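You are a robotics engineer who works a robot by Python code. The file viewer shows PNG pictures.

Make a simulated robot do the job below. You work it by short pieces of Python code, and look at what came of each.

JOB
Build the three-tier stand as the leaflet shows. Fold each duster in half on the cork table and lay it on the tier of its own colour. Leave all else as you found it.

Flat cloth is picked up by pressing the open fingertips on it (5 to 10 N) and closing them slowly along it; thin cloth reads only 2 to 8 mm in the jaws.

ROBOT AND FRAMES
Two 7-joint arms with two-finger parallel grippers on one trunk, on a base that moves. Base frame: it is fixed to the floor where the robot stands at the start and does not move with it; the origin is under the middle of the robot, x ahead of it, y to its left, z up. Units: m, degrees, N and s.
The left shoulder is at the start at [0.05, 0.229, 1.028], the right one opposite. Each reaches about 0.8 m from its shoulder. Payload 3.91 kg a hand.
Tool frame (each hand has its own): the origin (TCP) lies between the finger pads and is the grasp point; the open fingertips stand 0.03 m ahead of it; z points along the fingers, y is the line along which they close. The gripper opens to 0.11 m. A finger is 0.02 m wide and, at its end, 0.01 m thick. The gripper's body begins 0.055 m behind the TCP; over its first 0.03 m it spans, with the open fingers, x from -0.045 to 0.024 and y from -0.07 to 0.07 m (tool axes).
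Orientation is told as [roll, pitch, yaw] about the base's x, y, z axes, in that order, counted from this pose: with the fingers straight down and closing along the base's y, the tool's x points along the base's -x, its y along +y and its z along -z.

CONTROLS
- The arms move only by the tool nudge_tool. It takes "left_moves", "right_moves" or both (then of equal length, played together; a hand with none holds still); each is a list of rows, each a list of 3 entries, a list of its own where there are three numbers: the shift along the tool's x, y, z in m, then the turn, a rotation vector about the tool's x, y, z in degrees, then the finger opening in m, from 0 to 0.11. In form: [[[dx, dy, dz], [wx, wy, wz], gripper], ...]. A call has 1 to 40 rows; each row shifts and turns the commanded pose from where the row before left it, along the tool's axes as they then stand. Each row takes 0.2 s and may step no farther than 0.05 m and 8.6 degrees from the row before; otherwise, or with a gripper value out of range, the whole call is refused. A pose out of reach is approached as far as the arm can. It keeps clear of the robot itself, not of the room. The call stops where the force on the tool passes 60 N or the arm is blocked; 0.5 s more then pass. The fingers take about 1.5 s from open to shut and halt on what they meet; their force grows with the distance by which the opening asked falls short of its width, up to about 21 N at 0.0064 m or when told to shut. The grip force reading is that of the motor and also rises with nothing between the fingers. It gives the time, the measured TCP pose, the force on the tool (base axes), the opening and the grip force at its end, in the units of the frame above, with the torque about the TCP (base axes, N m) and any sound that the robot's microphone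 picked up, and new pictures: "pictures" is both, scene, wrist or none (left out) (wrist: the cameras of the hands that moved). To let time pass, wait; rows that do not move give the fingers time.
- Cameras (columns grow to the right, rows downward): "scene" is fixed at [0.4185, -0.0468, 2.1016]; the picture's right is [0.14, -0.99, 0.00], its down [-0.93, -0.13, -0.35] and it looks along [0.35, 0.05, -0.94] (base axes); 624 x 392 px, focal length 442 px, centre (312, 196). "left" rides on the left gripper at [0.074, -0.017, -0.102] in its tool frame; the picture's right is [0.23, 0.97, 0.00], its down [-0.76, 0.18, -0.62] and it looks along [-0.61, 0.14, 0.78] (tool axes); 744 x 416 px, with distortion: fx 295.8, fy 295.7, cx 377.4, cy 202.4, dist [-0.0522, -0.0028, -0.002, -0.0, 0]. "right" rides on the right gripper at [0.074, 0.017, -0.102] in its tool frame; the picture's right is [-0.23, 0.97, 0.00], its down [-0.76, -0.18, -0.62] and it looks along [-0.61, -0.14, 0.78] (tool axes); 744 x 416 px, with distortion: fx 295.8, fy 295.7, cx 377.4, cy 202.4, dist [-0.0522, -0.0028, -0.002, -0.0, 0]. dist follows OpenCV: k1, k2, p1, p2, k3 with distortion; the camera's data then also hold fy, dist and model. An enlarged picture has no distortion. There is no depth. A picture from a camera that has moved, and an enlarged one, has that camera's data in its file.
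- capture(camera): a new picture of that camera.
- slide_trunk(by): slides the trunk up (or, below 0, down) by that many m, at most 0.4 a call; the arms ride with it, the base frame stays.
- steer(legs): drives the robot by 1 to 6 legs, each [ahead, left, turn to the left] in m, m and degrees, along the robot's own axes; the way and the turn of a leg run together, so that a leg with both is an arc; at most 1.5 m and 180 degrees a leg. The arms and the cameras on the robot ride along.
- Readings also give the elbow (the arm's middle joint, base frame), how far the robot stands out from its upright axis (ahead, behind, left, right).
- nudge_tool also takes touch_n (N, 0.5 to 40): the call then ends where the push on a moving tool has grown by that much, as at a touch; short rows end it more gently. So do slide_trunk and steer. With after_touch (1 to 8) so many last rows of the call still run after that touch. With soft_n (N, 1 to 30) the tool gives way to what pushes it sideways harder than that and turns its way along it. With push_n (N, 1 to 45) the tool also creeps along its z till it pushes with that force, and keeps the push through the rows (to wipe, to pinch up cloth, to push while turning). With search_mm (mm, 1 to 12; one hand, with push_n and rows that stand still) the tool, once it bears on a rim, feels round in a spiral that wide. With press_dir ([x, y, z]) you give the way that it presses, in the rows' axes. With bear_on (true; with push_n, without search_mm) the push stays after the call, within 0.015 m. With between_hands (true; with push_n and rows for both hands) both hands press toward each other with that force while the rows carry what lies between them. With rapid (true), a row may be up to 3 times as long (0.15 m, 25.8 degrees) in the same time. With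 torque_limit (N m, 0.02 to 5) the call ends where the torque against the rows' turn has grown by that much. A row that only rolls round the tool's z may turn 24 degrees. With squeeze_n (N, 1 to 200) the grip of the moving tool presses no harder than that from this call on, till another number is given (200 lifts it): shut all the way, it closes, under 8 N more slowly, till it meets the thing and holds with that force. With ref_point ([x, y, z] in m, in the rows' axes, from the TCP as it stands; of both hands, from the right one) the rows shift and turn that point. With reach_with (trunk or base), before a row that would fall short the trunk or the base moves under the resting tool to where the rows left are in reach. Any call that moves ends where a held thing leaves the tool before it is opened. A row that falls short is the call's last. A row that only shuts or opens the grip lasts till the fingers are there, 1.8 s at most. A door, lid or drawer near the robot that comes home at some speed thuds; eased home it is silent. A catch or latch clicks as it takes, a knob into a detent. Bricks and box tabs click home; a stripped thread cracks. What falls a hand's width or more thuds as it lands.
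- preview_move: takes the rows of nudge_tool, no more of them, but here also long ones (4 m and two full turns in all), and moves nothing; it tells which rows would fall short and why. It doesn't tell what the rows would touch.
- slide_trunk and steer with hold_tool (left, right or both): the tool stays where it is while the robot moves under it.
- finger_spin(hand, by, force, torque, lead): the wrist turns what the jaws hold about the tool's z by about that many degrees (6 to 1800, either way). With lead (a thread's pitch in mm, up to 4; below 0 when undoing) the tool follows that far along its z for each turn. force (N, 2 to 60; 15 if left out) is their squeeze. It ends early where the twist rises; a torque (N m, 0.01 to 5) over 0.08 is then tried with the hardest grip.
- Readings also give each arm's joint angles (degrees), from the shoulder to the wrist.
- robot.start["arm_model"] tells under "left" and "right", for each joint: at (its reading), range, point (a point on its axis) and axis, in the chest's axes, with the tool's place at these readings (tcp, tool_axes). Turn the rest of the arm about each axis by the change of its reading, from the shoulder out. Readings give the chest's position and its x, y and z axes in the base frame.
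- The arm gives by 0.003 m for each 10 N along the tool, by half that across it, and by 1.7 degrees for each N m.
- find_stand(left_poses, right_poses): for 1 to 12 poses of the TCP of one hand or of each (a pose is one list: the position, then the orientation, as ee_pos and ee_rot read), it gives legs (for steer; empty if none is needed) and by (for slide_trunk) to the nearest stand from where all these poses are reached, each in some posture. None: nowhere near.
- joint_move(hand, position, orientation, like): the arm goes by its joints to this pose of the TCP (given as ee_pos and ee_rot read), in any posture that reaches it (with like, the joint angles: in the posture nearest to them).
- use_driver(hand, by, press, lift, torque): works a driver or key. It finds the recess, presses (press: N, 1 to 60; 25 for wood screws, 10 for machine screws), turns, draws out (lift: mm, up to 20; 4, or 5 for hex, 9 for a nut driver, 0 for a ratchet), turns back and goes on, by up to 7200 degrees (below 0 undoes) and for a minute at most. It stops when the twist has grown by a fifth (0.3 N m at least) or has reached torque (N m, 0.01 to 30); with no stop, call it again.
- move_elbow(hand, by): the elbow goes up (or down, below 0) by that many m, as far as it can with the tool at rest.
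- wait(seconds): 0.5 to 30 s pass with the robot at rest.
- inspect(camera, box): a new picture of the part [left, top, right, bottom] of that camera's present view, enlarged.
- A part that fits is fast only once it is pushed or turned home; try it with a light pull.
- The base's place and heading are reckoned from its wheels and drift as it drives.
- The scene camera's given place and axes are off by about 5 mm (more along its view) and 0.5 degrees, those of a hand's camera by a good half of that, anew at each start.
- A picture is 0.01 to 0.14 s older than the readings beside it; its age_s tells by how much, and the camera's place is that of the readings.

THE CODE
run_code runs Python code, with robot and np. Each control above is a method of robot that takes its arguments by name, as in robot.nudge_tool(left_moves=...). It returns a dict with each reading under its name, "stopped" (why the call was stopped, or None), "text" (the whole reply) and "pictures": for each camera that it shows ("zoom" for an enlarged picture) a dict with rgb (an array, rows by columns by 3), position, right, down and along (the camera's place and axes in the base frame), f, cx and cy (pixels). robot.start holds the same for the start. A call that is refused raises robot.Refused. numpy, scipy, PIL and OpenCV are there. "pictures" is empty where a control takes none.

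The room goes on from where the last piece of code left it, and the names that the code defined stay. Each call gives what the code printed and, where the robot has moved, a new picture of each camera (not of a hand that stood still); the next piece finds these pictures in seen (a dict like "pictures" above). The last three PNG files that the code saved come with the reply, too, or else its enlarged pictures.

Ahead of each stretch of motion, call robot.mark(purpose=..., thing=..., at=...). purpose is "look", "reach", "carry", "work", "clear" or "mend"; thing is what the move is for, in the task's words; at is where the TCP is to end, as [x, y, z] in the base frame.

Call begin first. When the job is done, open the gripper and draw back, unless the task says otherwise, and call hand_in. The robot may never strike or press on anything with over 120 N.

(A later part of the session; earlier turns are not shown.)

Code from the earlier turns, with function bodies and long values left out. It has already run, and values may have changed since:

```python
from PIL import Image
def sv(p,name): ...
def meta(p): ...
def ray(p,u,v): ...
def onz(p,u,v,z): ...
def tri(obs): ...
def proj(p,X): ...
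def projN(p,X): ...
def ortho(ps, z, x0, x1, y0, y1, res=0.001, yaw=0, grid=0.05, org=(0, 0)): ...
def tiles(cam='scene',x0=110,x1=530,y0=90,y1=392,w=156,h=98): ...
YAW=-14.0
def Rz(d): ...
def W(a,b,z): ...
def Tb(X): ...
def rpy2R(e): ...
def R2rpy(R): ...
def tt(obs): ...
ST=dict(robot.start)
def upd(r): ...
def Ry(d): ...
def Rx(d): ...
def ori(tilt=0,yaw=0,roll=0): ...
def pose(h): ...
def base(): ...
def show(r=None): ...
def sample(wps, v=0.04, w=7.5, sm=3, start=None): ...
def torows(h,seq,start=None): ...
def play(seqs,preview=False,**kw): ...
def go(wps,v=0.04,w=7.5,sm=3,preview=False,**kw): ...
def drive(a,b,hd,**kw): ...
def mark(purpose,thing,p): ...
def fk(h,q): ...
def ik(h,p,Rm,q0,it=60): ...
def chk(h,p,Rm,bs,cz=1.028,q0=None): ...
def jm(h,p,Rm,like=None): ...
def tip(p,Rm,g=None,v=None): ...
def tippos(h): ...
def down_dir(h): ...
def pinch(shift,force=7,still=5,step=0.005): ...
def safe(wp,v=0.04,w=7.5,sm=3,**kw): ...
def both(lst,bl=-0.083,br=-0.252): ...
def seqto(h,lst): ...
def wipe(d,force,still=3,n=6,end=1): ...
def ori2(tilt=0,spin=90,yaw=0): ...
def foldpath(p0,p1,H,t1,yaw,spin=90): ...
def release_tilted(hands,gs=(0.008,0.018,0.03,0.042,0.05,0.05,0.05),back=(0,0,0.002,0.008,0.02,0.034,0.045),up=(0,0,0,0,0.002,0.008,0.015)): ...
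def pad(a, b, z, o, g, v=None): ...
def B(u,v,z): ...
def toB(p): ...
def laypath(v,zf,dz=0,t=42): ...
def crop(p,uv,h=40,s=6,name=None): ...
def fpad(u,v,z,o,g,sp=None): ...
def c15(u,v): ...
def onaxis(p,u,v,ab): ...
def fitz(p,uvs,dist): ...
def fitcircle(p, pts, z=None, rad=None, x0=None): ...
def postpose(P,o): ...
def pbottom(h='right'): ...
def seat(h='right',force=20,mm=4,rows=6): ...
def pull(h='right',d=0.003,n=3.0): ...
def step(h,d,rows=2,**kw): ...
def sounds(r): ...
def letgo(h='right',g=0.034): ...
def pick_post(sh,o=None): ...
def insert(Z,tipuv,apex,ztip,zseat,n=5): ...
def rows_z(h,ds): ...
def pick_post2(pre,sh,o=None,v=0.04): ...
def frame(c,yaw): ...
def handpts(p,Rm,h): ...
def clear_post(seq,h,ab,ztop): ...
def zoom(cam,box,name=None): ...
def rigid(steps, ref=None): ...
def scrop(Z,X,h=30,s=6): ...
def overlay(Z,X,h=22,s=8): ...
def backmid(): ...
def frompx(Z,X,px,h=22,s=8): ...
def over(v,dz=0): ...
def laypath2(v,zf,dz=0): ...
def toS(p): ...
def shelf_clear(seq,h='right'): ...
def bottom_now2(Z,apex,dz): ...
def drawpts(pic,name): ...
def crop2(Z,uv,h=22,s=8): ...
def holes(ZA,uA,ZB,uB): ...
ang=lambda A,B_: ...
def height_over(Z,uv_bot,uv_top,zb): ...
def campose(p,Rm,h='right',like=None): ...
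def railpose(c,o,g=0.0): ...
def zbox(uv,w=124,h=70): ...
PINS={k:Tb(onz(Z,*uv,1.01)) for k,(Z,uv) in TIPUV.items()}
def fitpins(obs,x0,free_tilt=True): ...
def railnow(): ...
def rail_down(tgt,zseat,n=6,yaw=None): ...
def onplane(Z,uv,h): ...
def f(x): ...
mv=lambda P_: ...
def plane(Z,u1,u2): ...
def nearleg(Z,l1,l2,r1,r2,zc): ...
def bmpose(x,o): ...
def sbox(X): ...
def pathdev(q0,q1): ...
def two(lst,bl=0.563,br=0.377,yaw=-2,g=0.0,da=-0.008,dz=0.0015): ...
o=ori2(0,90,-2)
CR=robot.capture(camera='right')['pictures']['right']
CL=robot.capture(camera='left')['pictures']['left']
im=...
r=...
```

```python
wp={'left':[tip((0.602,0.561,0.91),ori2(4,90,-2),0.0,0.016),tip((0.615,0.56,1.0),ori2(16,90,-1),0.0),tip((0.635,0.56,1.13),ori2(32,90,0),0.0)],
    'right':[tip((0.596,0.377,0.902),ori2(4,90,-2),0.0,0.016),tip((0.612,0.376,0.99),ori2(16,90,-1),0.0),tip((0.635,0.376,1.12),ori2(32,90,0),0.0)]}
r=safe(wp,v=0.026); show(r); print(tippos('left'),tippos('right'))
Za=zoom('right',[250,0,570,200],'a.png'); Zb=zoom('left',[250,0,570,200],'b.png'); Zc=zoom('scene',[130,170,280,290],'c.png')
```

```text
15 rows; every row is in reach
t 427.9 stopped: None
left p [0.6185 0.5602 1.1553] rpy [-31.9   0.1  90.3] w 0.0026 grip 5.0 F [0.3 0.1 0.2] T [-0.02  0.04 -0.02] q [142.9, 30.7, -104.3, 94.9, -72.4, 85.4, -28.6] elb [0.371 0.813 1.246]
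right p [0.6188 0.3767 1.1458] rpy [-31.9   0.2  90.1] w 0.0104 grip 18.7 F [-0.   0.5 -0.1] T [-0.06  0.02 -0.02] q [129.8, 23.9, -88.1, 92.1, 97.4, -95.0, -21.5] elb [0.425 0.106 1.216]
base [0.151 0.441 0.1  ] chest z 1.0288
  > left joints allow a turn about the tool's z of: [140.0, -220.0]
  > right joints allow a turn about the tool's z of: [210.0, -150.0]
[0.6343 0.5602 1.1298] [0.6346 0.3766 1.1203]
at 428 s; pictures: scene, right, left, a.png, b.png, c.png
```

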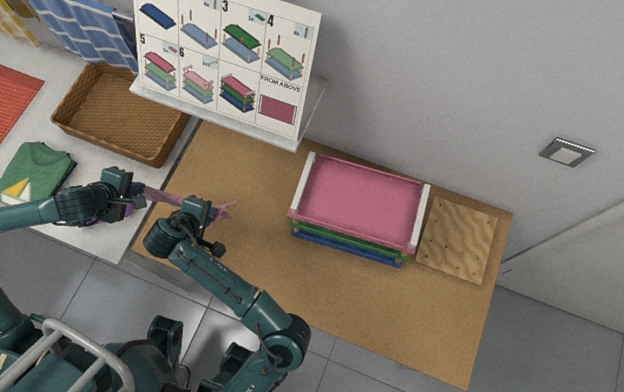

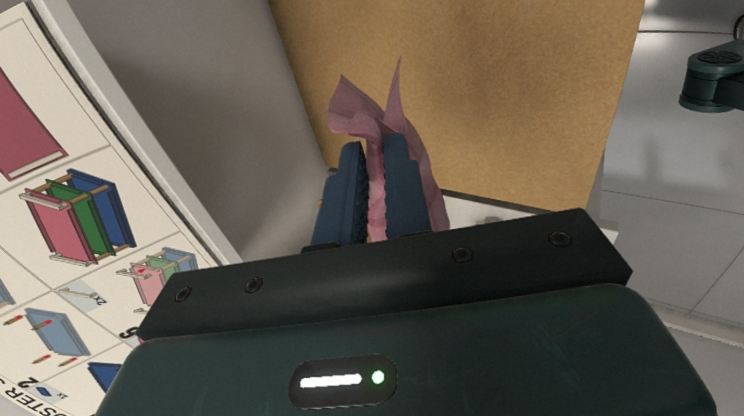

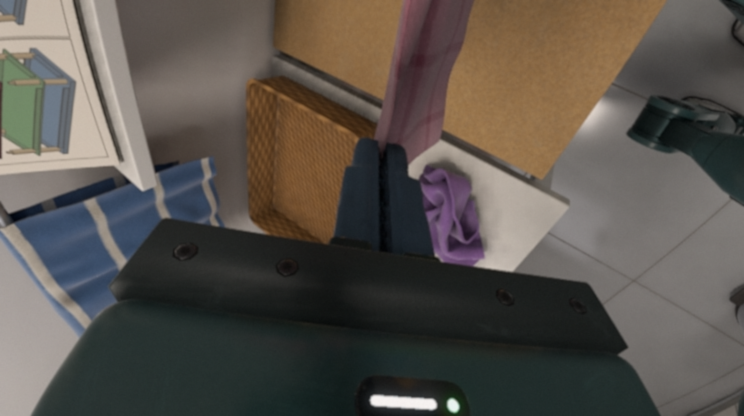

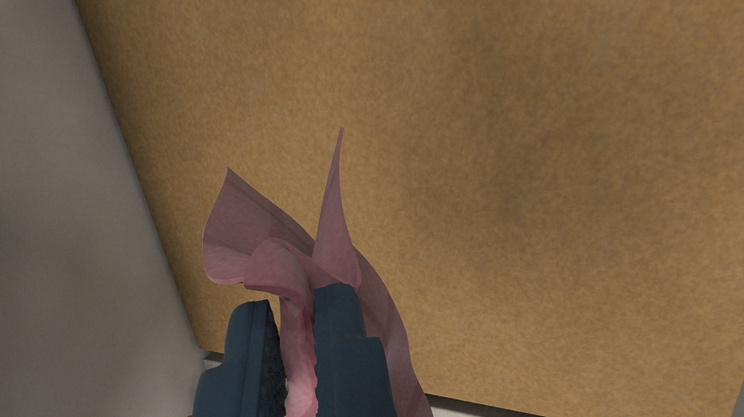

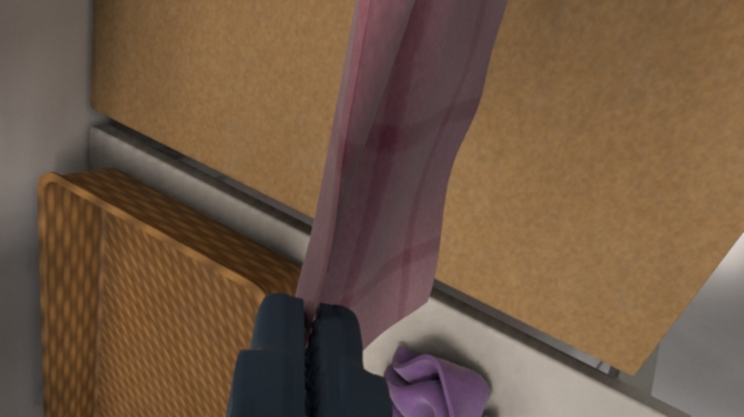

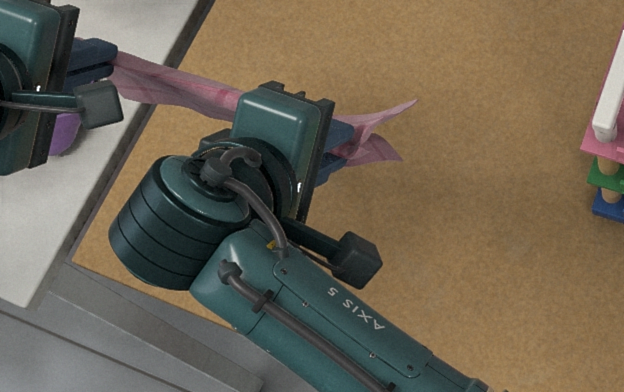

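```python
r=drive(0.188,0.02,3.0); show(r); print(tippos('left'),tippos('right'))
CR=robot.capture(camera='right')['pictures']['right']; CL=robot.capture(camera='left')['pictures']['left']
im=np.hstack([ortho([CL],1.040,0.70,0.96,0.10,0.30,res=0.0005,yaw=YAW,grid=0.02),ortho([CR],1.038,0.70,0.96,-0.14,0.06,res=0.0005,yaw=YAW,grid=0.02)]); Image.fromarray(im).save('a.png')
Zc=zoom('scene',[270,140,450,290],'b.png')
```

```text
t 433.3 stopped: None
left p [0.6476 0.1621 1.1547] rpy [-31.9   0.1  93. ] w 0.0026 grip 5.0 F [ 0.2 -0.4  0.3] T [0.01 0.04 0.  ] q [142.9, 30.8, -104.4, 95.0, -72.4, 85.4, -28.5] elb [0.389 0.403 1.247]
right p [ 0.6563 -0.0215  1.1451] rpy [-31.8   0.3  92.8] w 0.0104 grip 18.8 F [-0.1  0.4 -0.3] T [-0.02 -0.    0.01] q [130.7, 24.0, -89.3, 92.3, 98.2, -94.1, -21.6] elb [ 0.473 -0.302  1.219]
base [0.186 0.024 2.7  ] chest z 1.0291
[0.6635 0.1629 1.1292] [ 0.6721 -0.0208  1.1196]
at 434 s; pictures: scene, right, left, a.png, b.png
```

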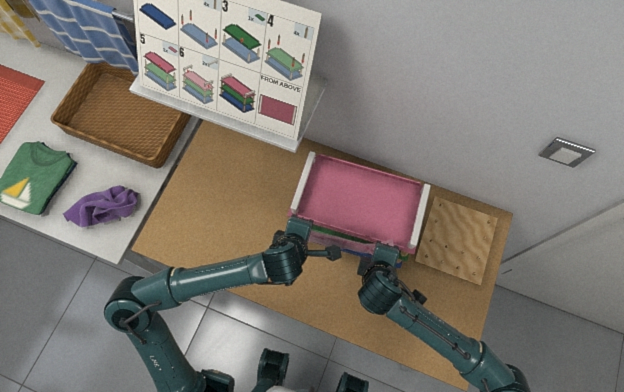

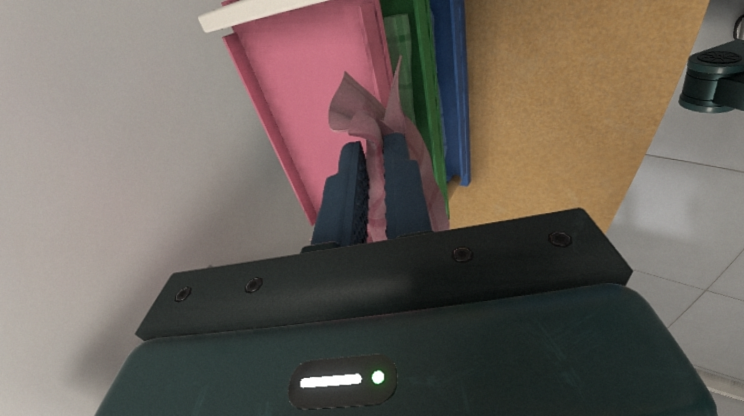

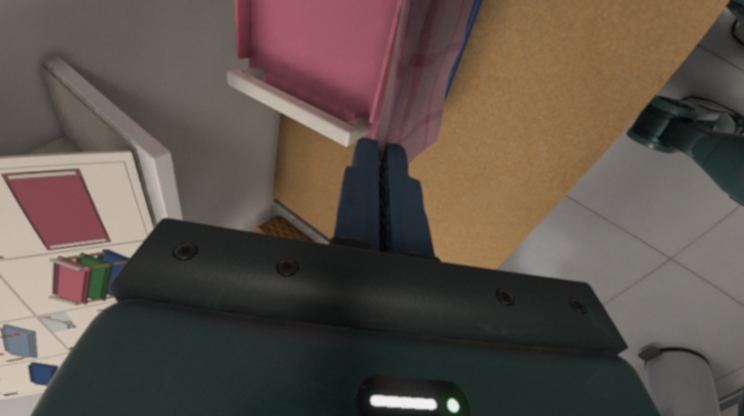

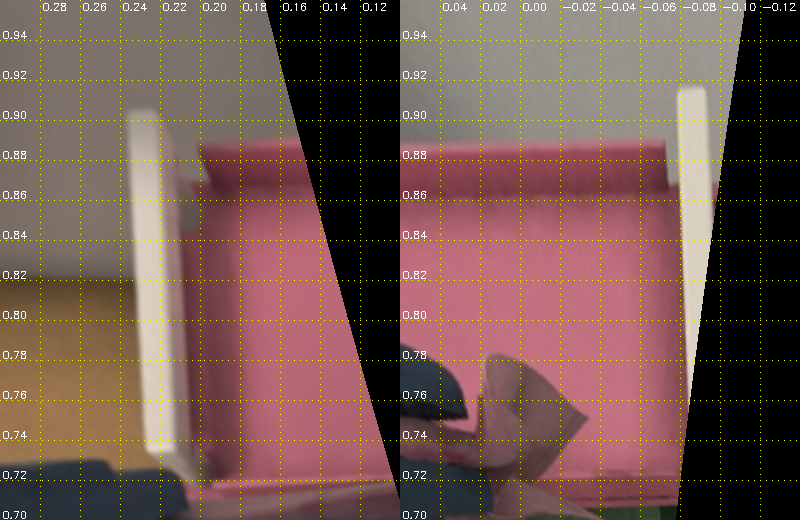

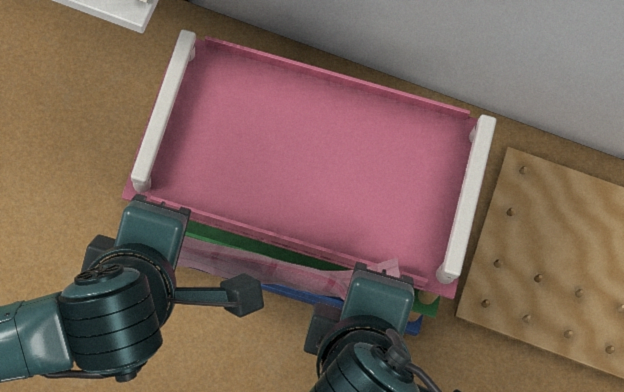

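```python
BC=np.array([0.826,0.068]); BY=2.8; ZP_=1.004
print(toB(tippos('left')),toB(tippos('right')))
vl,vr=0.092,-0.092
def over(v,dz=0): return [tip(B(-0.125,v+0.002,1.165+dz),ori2(36,90,BY),0.0),tip(B(-0.04,v,1.17+dz),ori2(40,90,BY),0.0),tip(B(0.055,v,1.162+dz),ori2(40,90,BY),0.0),tip(B(0.066,v,1.145+dz),ori2(40,90,BY),0.0,0.012)]
wp={'left':over(vl),'right':over(vr,-0.012)}
s=sample(wp,v=0.022,sm=4)
def shelf_clear2(seq,h):
    best=9
    for p_,R_,g in seq:
        P=np.vstack([handpts(p_,R_,h),[p_+R_@np.array([rr*np.cos(t),rr*np.sin(t),zz]) for t in np.linspace(0,6.28,16) for zz,rr in((-0.135,0.043),(-0.165,0.05),(-0.19,0.055),(-0.225,0.045))]])
        best=min(best,np.linalg.norm(np.maximum(0,np.array([0.825,0.243,1.13])-P),axis=1).min())
    return best
print('shelf',shelf_clear2(s['left'],'left'))
r=safe(wp,v=0.022,sm=4); show(r); print(toB(tippos('left')),toB(tippos('right')))
ZLh=zoom('left',[280,0,640,220],'a.png'); ZRh=zoom('right',[250,0,610,220],'b.png'); zoom('scene',[280,125,430,255],'c.png');
```

```text
[-0.1577  0.1027  1.1292] [-0.1581 -0.0812  1.1196]
shelf 0.03498900002339933
15 rows; every row is in reach
t 437.8 stopped: None
left p [0.8681 0.1617 1.1681] rpy [-40.1   0.1  92.6] w 0.0026 grip 4.9 F [-0.2  0.1  0.4] T [-0.02  0.   -0.02] q [122.4, 2.1, -104.1, 29.0, -81.0, 76.2, -63.3] elb [0.49  0.258 1.192]
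right p [ 0.8771 -0.0214  1.1555] rpy [-40.1   0.1  92.7] w 0.0104 grip 19.0 F [ 0.   0.4 -0.1] T [-0.04  0.04 -0.01] q [118.0, -1.2, -90.9, 27.5, 84.8, -79.0, -60.8] elb [ 0.52  -0.165  1.174]
base [0.186 0.023 2.7  ] chest z 1.0292
  > left joints allow a turn about the tool's z of: [110.0, -230.0]
  > right joints allow a turn about the tool's z of: [230.0, -110.0]
[0.0659 0.0914 1.1452] [ 0.066  -0.0919  1.1326]
at 438 s; pictures: scene, right, left, a.png, b.png, c.png
```

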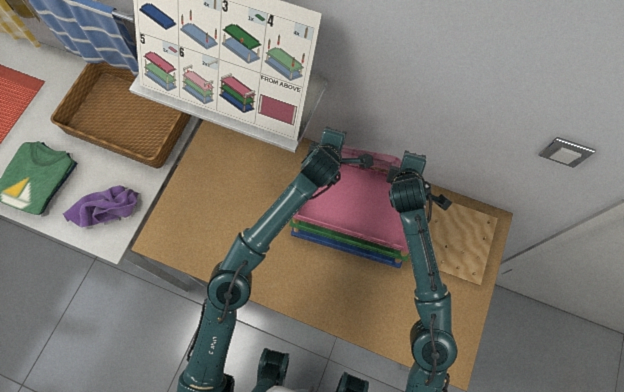

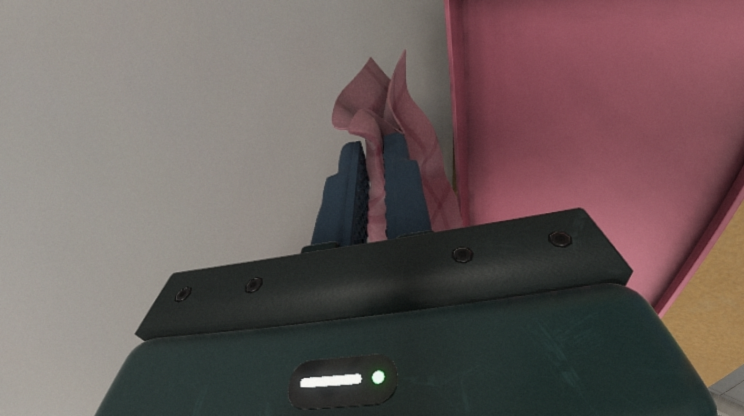

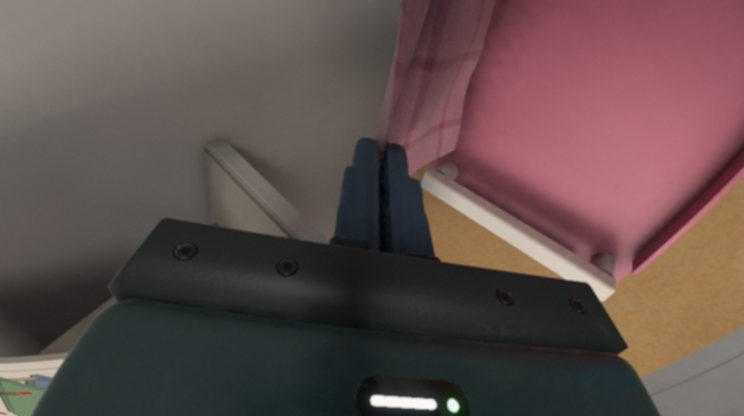

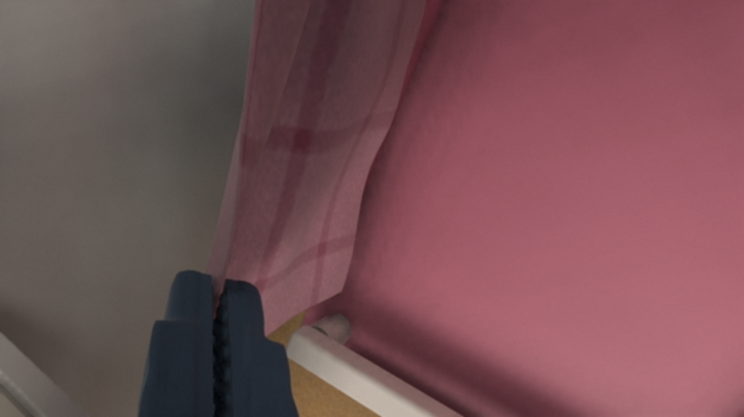

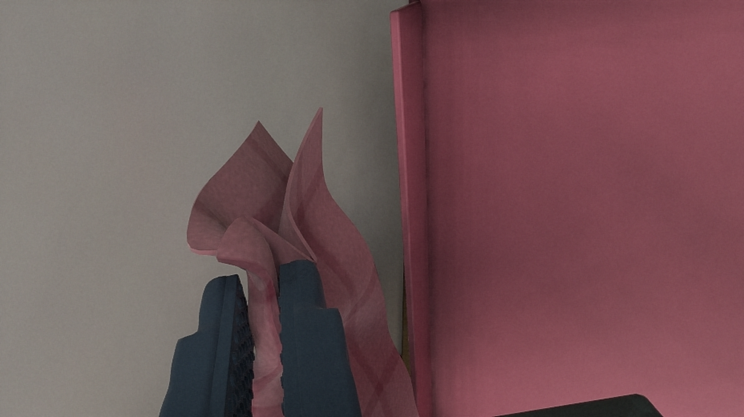

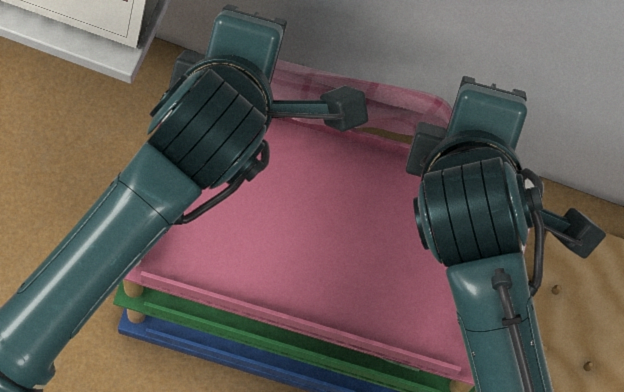

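```python
def onv(Z,uv,v):
    o_,d_=ray(Z,*uv); A=toB(Tb(o_)); D=toB(Tb(o_+d_))-A; return (A+D*(v-A[1])/D[1]).round(3)
for v in(0.118,0.124,0.13): print('left corner',onv(ZLh,(343,292),v))
for v in(-0.12,-0.113,-0.105): print('right corners near',onv(ZRh,(322,107),v),'far',onv(ZRh,(259,121),v))
Zsc=zoom('scene',[280,125,430,255])
def onu(Z,uv,u):
    o_,d_=ray(Z,*uv); A=toB(Tb(o_)); D=toB(Tb(o_+d_))-A; return (A+D*(u-A[0])/D[0]).round(3)
for u in(0.055,0.065,0.075,0.085): print(u,'L cam edge',onu(ZLh,(365,190),u),onu(ZLh,(400,100),u),'R cam edge',onu(ZRh,(330,200),u),onu(ZRh,(372,270),u),onu(ZRh,(400,360),u),'corner',onu(ZRh,(322,107),u))
print('rim R',toB(Tb(onz(ZRh,400,150,1.019))),'floor',toB(Tb(onz(ZRh,427,150,1.001))))
```

```text
left corner [0.066 0.118 1.037]
left corner [0.071 0.124 1.024]
left corner [0.075 0.13  1.011]
right corners near [ 0.101 -0.12   1.048] far [ 0.122 -0.12   1.061]
right corners near [ 0.121 -0.113  1.021] far [ 0.146 -0.113  1.036]
right corners near [ 0.145 -0.105  0.99 ] far [ 0.173 -0.105  1.007]
0.055 L cam edge [0.055 0.06  1.092] [0.055 0.034 1.094] R cam edge [ 0.055 -0.113  1.111] [ 0.055 -0.083  1.095] [ 0.055 -0.038  1.084] corner [ 0.055 -0.135  1.108]
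0.065 L cam edge [0.065 0.066 1.065] [0.065 0.036 1.067] R cam edge [ 0.065 -0.107  1.098] [ 0.065 -0.074  1.08 ] [ 0.065 -0.024  1.068] corner [ 0.065 -0.132  1.095]
0.075 L cam edge [0.075 0.073 1.038] [0.075 0.039 1.04 ] R cam edge [ 0.075 -0.101  1.085] [ 0.075 -0.065  1.066] [ 0.075 -0.01   1.052] corner [ 0.075 -0.129  1.082]
0.085 L cam edge [0.085 0.08  1.011] [0.085 0.041 1.013] R cam edge [ 0.085 -0.095  1.072] [ 0.085 -0.055  1.051] [0.085 0.005 1.036] corner [ 0.085 -0.125  1.069]
rim R [ 0.0864 -0.0939  1.019 ] floor [ 0.0837 -0.0875  1.001 ]
at 438 s; pictures: 783_zoom.png
```

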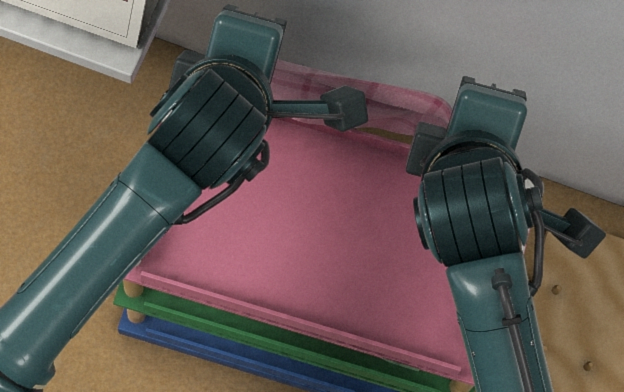

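```python
o=ori2(40,90,BY); o2=ori2(38,90,BY)
wp={'left':[tip(B(0.05,0.091,ZP_+0.128),o,0.0),tip(B(0.03,0.091,ZP_+0.10),o,0.0),tip(B(-0.008,0.091,ZP_+0.058),o,0.0),tip(B(-0.042,0.091,ZP_+0.019),o,0.0),tip(B(-0.05,0.091,ZP_+0.013),o,0.0,0.008)],
    'right':[tip(B(0.048,-0.092,ZP_+0.117),o,0.0),tip(B(0.028,-0.092,ZP_+0.091),o,0.0),tip(B(-0.006,-0.0915,ZP_+0.053),o,0.0),tip(B(-0.034,-0.0915,ZP_+0.021),o,0.0),tip(B(-0.040,-0.0915,ZP_+0.016),o,0.0,0.008)]}
r=safe(wp,v=0.016); show(r); print(toB(tippos('left')),toB(tippos('right')))
Z=zoom('scene',[295,145,435,255]); 
def tier(ps,z=0.998,name='c.png'): Image.fromarray(ortho(ps,z,-0.11,0.11,-0.18,0.18,res=0.0004,yaw=YAW+4.6,grid=0.02,org=W(0.8375,0.0894,0)[:2])).save(name)
zoom('right',[220,30,460,180],'a.png'); zoom('left',[220,30,460,200],'b.png'); tier([Z])
```

```text
14 rows; every row is in reach
t 441.3 stopped: None
left p [0.7522 0.1551 1.0402] rpy [-39.8  -0.1  93. ] w 0.0026 grip 4.9 F [ 0.  -0.2  0.7] T [-0.    0.05 -0.01] q [128.6, 26.5, -113.4, 93.5, -92.7, 66.4, -22.1] elb [0.447 0.386 1.202]
right p [ 0.7707 -0.0262  1.0441] rpy [-40.1   0.   93. ] w 0.0104 grip 18.7 F [ 0.4  0.5 -0.1] T [-0.05  0.05 -0.01] q [117.4, 23.8, -98.5, 88.5, 78.5, -76.2, -23.3] elb [ 0.513 -0.299  1.161]
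base [0.186 0.023 2.7  ] chest z 1.0296
  > left joints allow a turn about the tool's z of: [150.0, -190.0]
  > right joints allow a turn about the tool's z of: [200.0, -150.0]
[-0.0502  0.0907  1.0172] [-0.0405 -0.0913  1.0212]
at 441 s; pictures: scene, right, left, a.png, b.png, c.png
```

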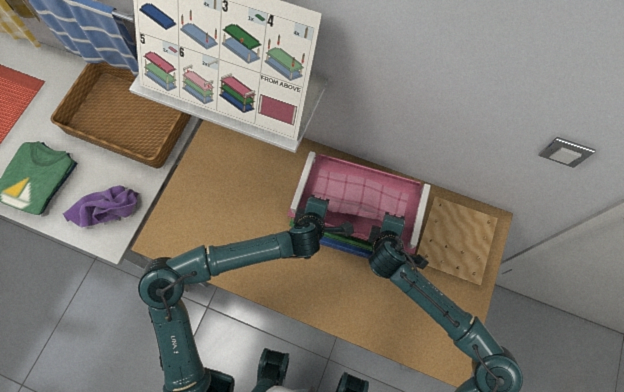

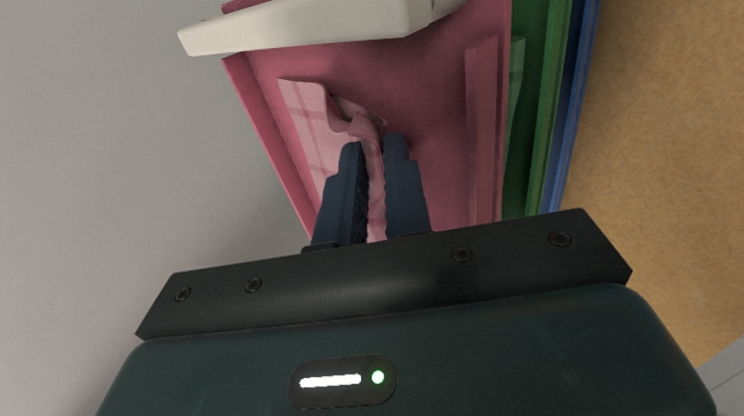

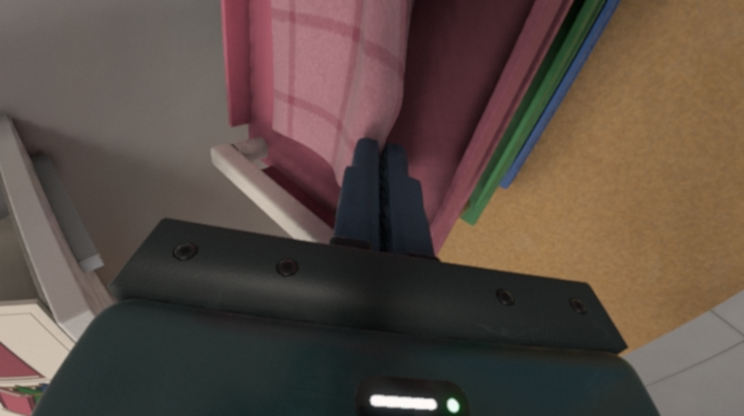

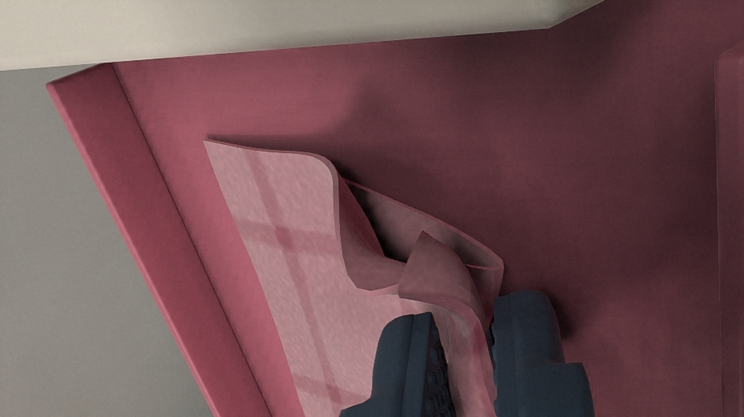

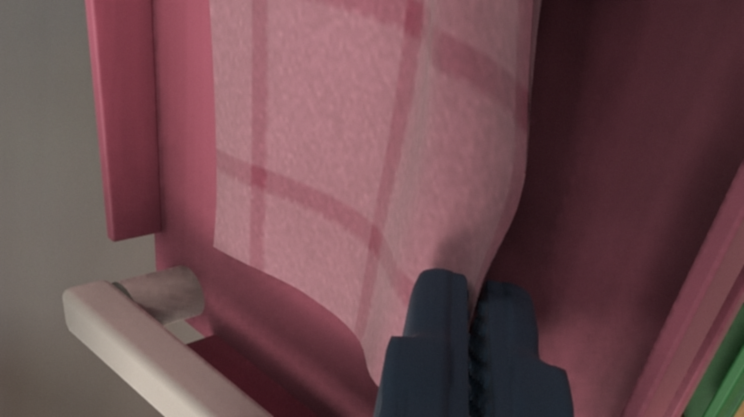

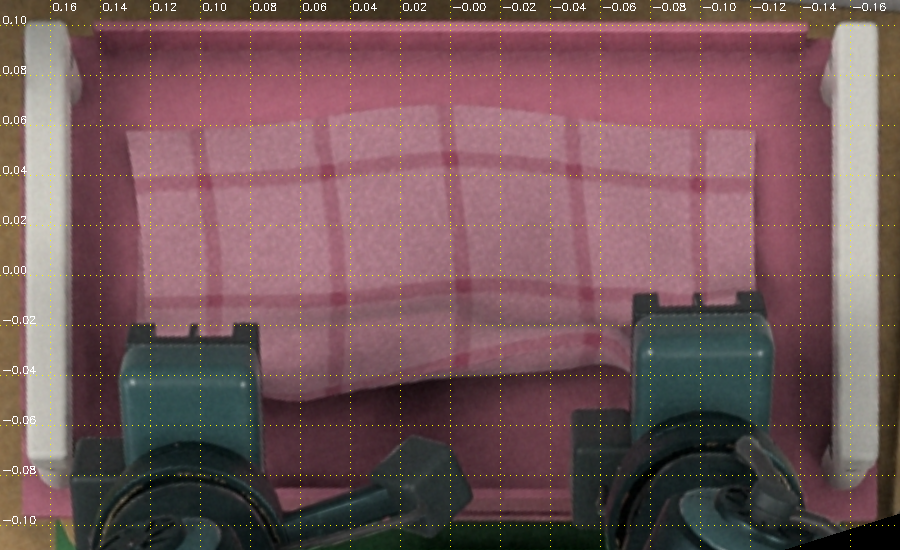

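```python
o=ori2(40,90,BY)
wp={'left':[tip(B(-0.055,0.0915,ZP_+0.015),o,0.0),tip(B(-0.060,0.092,ZP_+0.0165),o,0.0)],'right':[tip(B(-0.049,-0.0925,ZP_+0.019),o,0.0),tip(B(-0.058,-0.0935,ZP_+0.0215),o,0.0)]}
r=safe(wp,v=0.006,sm=2); print(toB(tippos('left')),toB(tippos('right')),Tb(ST['left_ft_force']).round(1),Tb(ST['right_ft_force']).round(1))
Z=zoom('scene',[295,145,435,255]); zoom('right',[220,30,520,200],'a.png'); zoom('left',[220,30,520,220],'b.png'); tier([Z])
```

```text
5 rows; every row is in reach
[-0.0603  0.092   1.0209] [-0.0578 -0.0941  1.0255] [ 0.2 -0.1  0.7] [ 0.1  0.5 -0.4]
at 443 s; pictures: scene, right, left, a.png, b.png, c.png
```

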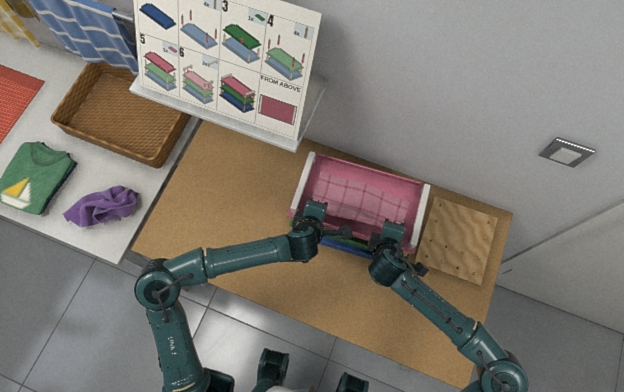

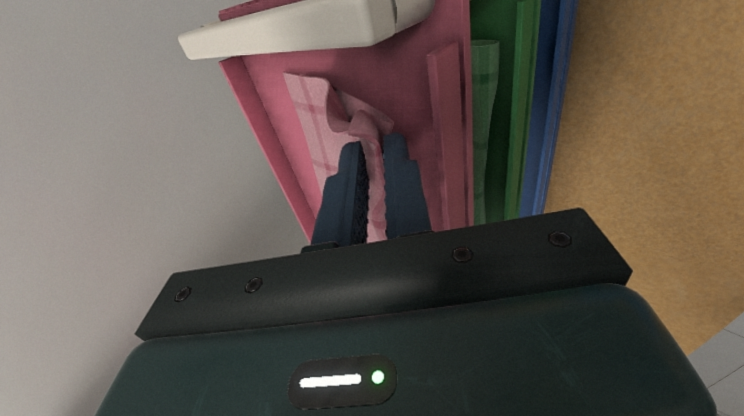

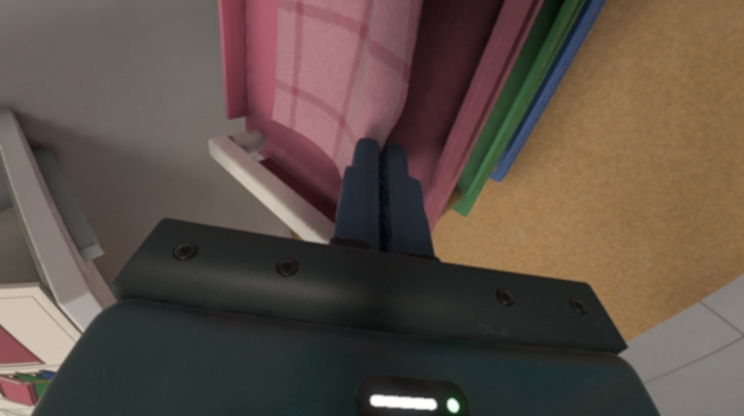

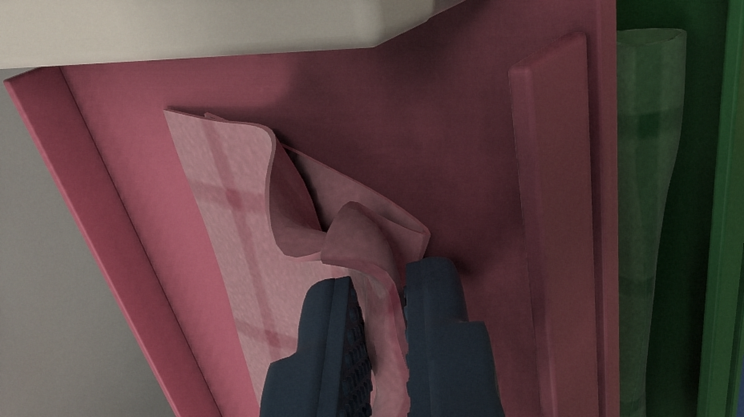

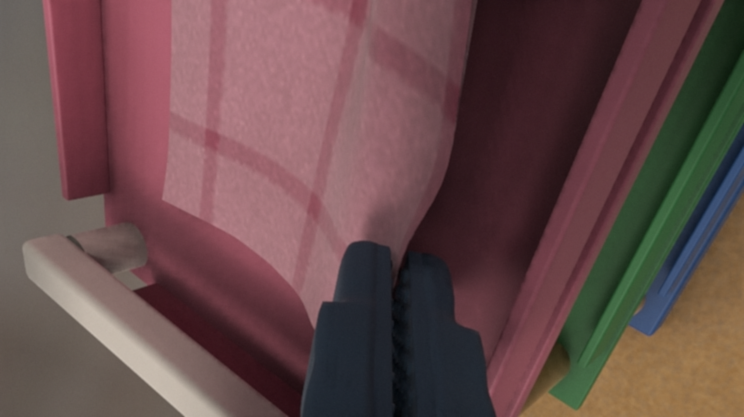

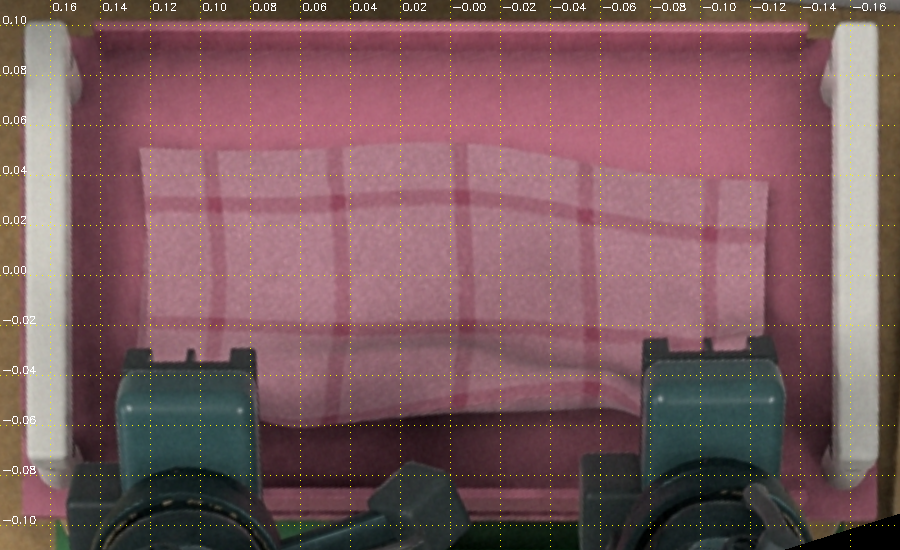

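```python
mark('clear','pink duster',B(-0.12,0,1.11))
sq=release_tilted(['left','right'],gs=(0.014,0.022,0.03,0.036,0.04,0.04,0.04,0.04),back=(0,0,0.002,0.008,0.02,0.038,0.056,0.066),up=(0,0,0,0,0.002,0.006,0.012,0.016))
# the right jaws are already 0.0104 open: keep their lower pad where it is
pR,RR=pose('right'); yR=RR[:,1]*np.sign(RR[2,1]); sq['right']=[(x[0]-yR*0.005,x[1],x[2]) for x in sq['right']]
pr=play(sq,preview=True)
r=play(sq); show(r)
Z=zoom('scene',[295,145,435,255]); zoom('right',[250,0,550,170],'a.png'); zoom('left',[250,0,550,190],'b.png'); tier([Z])
```

```text
8 rows; every row is in reach
t 445.0 stopped: None
left p [0.7148 0.1549 1.1226] rpy [-40.3   0.   92.6] w 0.0396 grip 0.1 F [ 0.1 -0.3  0.3] T [0.04 0.02 0.01] q [136.9, 27.9, -108.3, 92.9, -84.8, 74.5, -26.8] elb [0.417 0.39  1.231]
right p [ 0.7227 -0.0317  1.1252] rpy [-40.    0.   92.9] w 0.04 grip 0.1 F [0.2 0.3 0.1] T [-0.03  0.05 -0.01] q [126.0, 25.1, -93.0, 90.1, 86.4, -85.2, -24.8] elb [ 0.487 -0.306  1.198]
base [0.186 0.023 2.7  ] chest z 1.0291
  > left joints allow a turn about the tool's z of: [140.0, -200.0]
  > right joints allow a turn about the tool's z of: [200.0, -140.0]
at 445 s; pictures: scene, right, left, a.png, b.png, c.png
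```

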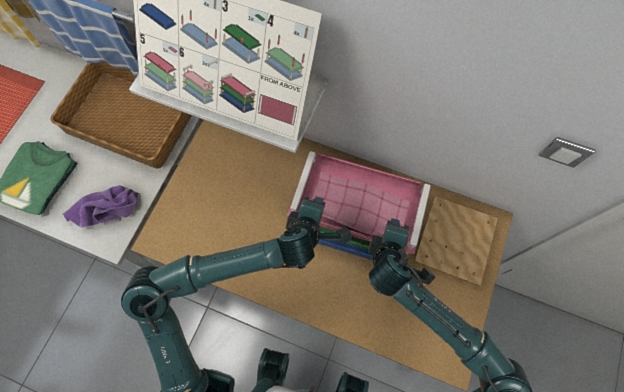

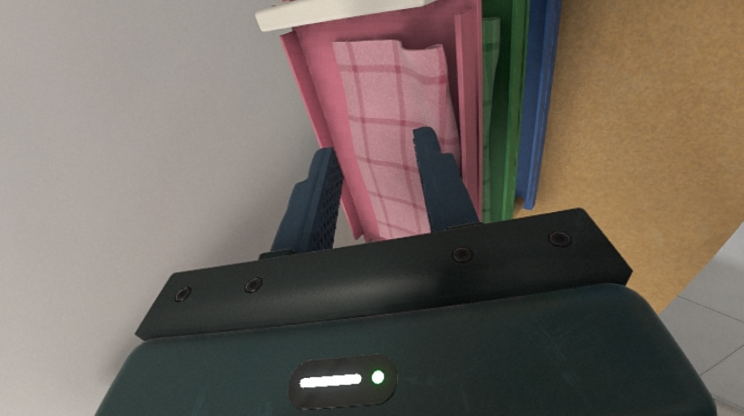

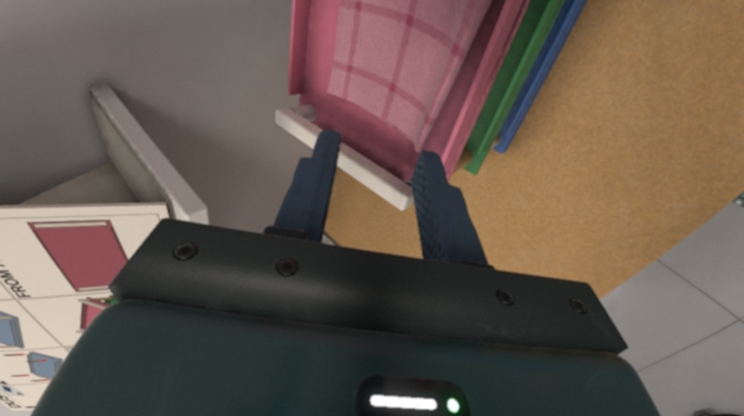

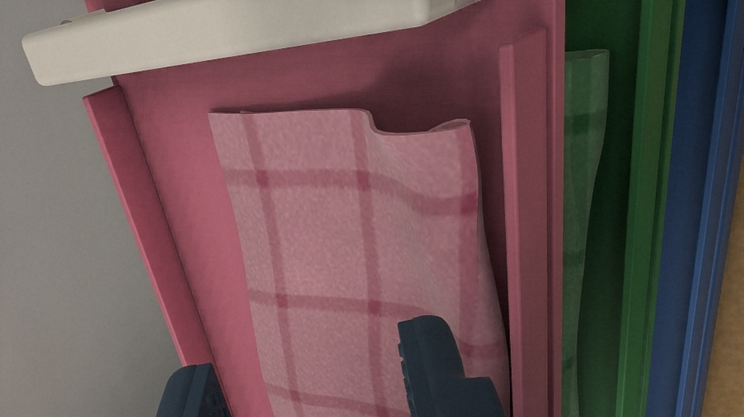

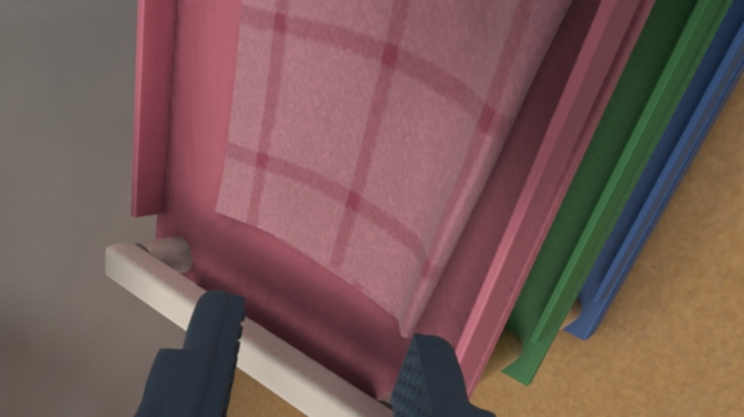

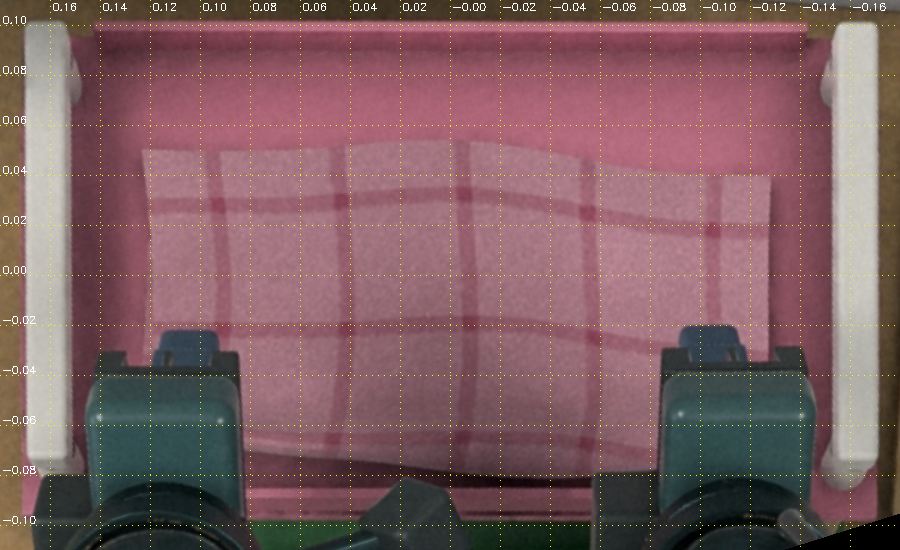

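```python
mark('clear','stand',(0.52,0.07,1.05))
wp={'left':[(np.array([0.63,0.19,1.12]),ori2(38,82,BY),0.05),(np.array([0.53,0.28,1.04]),ori2(32,50,0),0.06)],
    'right':[(np.array([0.64,-0.06,1.12]),ori2(38,82,BY),0.05),(np.array([0.54,-0.13,1.04]),ori2(32,50,0),0.06)]}
r=safe(wp); show(r)
Z=zoom('scene',[275,135,445,280],'a.png'); Z2=zoom('scene',[295,150,435,255]); tier([Z2],name='b.png')
```

```text
9 rows; every row is in reach
t 447.4 stopped: None
left p [0.5295 0.2792 1.041 ] rpy [-25.6 -19.8  54.8] w 0.059 grip 0.3 F [ 0.1 -0.1  0.6] T [0.   0.03 0.  ] q [147.3, 68.2, -108.8, 135.5, -79.4, 85.7, -66.7] elb [0.289 0.537 1.138]
right p [ 0.5395 -0.1286  1.0395] rpy [-25.7 -19.8  54.6] w 0.0594 grip 0.0 F [0.2 0.1 0.2] T [-0.02  0.05  0.  ] q [131.8, 51.4, -90.5, 135.6, 99.2, -92.2, 36.5] elb [ 0.414 -0.426  1.169]
base [0.186 0.023 2.7  ] chest z 1.0293
  > left joints allow a turn about the tool's z of: [100.0, -240.0]
  > right joints allow a turn about the tool's z of: [140.0, -210.0]
at 447 s; pictures: scene, right, left, a.png, b.png
```

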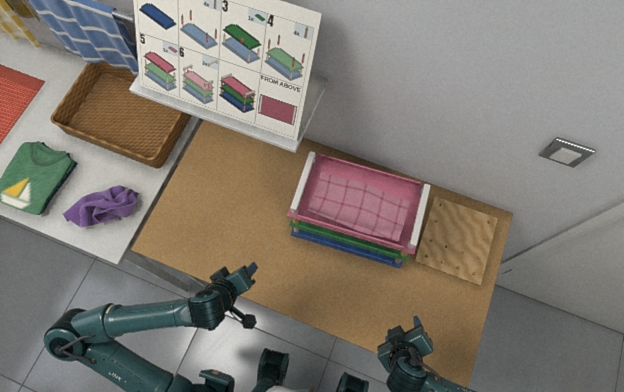

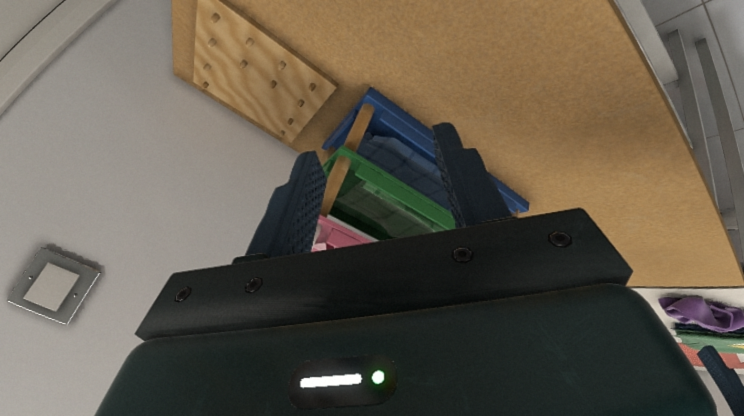

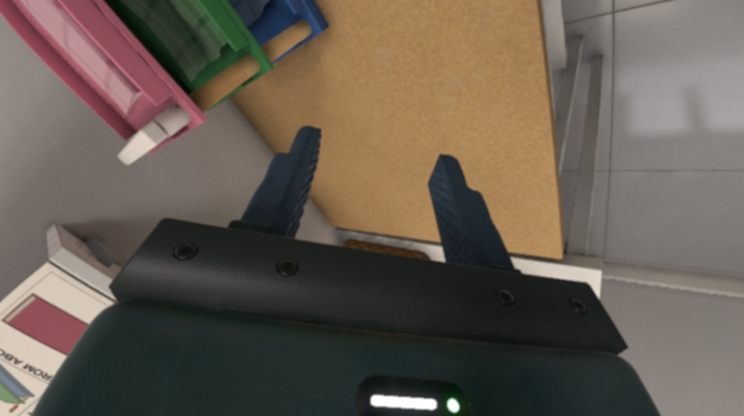

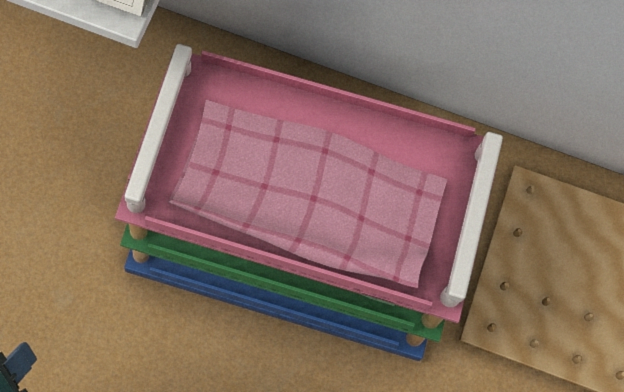

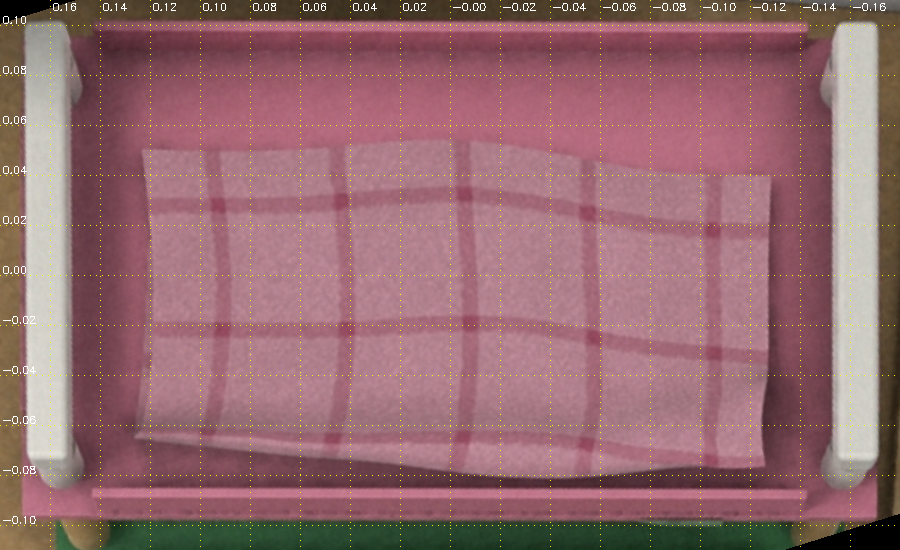

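```python
A=zoom('right',[305,75,545,255]); B_=zoom('left',[0,0,340,190])
Image.fromarray(np.vstack([np.asarray(A['rgb']),np.asarray(B_['rgb'])]).astype(np.uint8)).save('a.png')
S1=zoom('scene',sbox(PINS['BR'])); S2=zoom('scene',sbox(PINS['FR'])); S3=zoom('scene',sbox(PINS['BL'])); S4=zoom('scene',sbox(PINS['FL']))
Image.fromarray(np.vstack([np.hstack([S3['rgb'],S1['rgb']]),np.hstack([S4['rgb'],S2['rgb']])]).astype(np.uint8)).save('b.png')
s0=np.asarray(robot.start['pictures']['scene']['rgb']).astype(np.uint8); s1=np.asarray(robot.capture(camera='scene')['pictures']['scene']['rgb']).astype(np.uint8)
Image.fromarray(np.vstack([s0,s1])).resize((936,1176)).save('c.png')
```

```text
at 447 s; pictures: a.png, b.png, c.png
```

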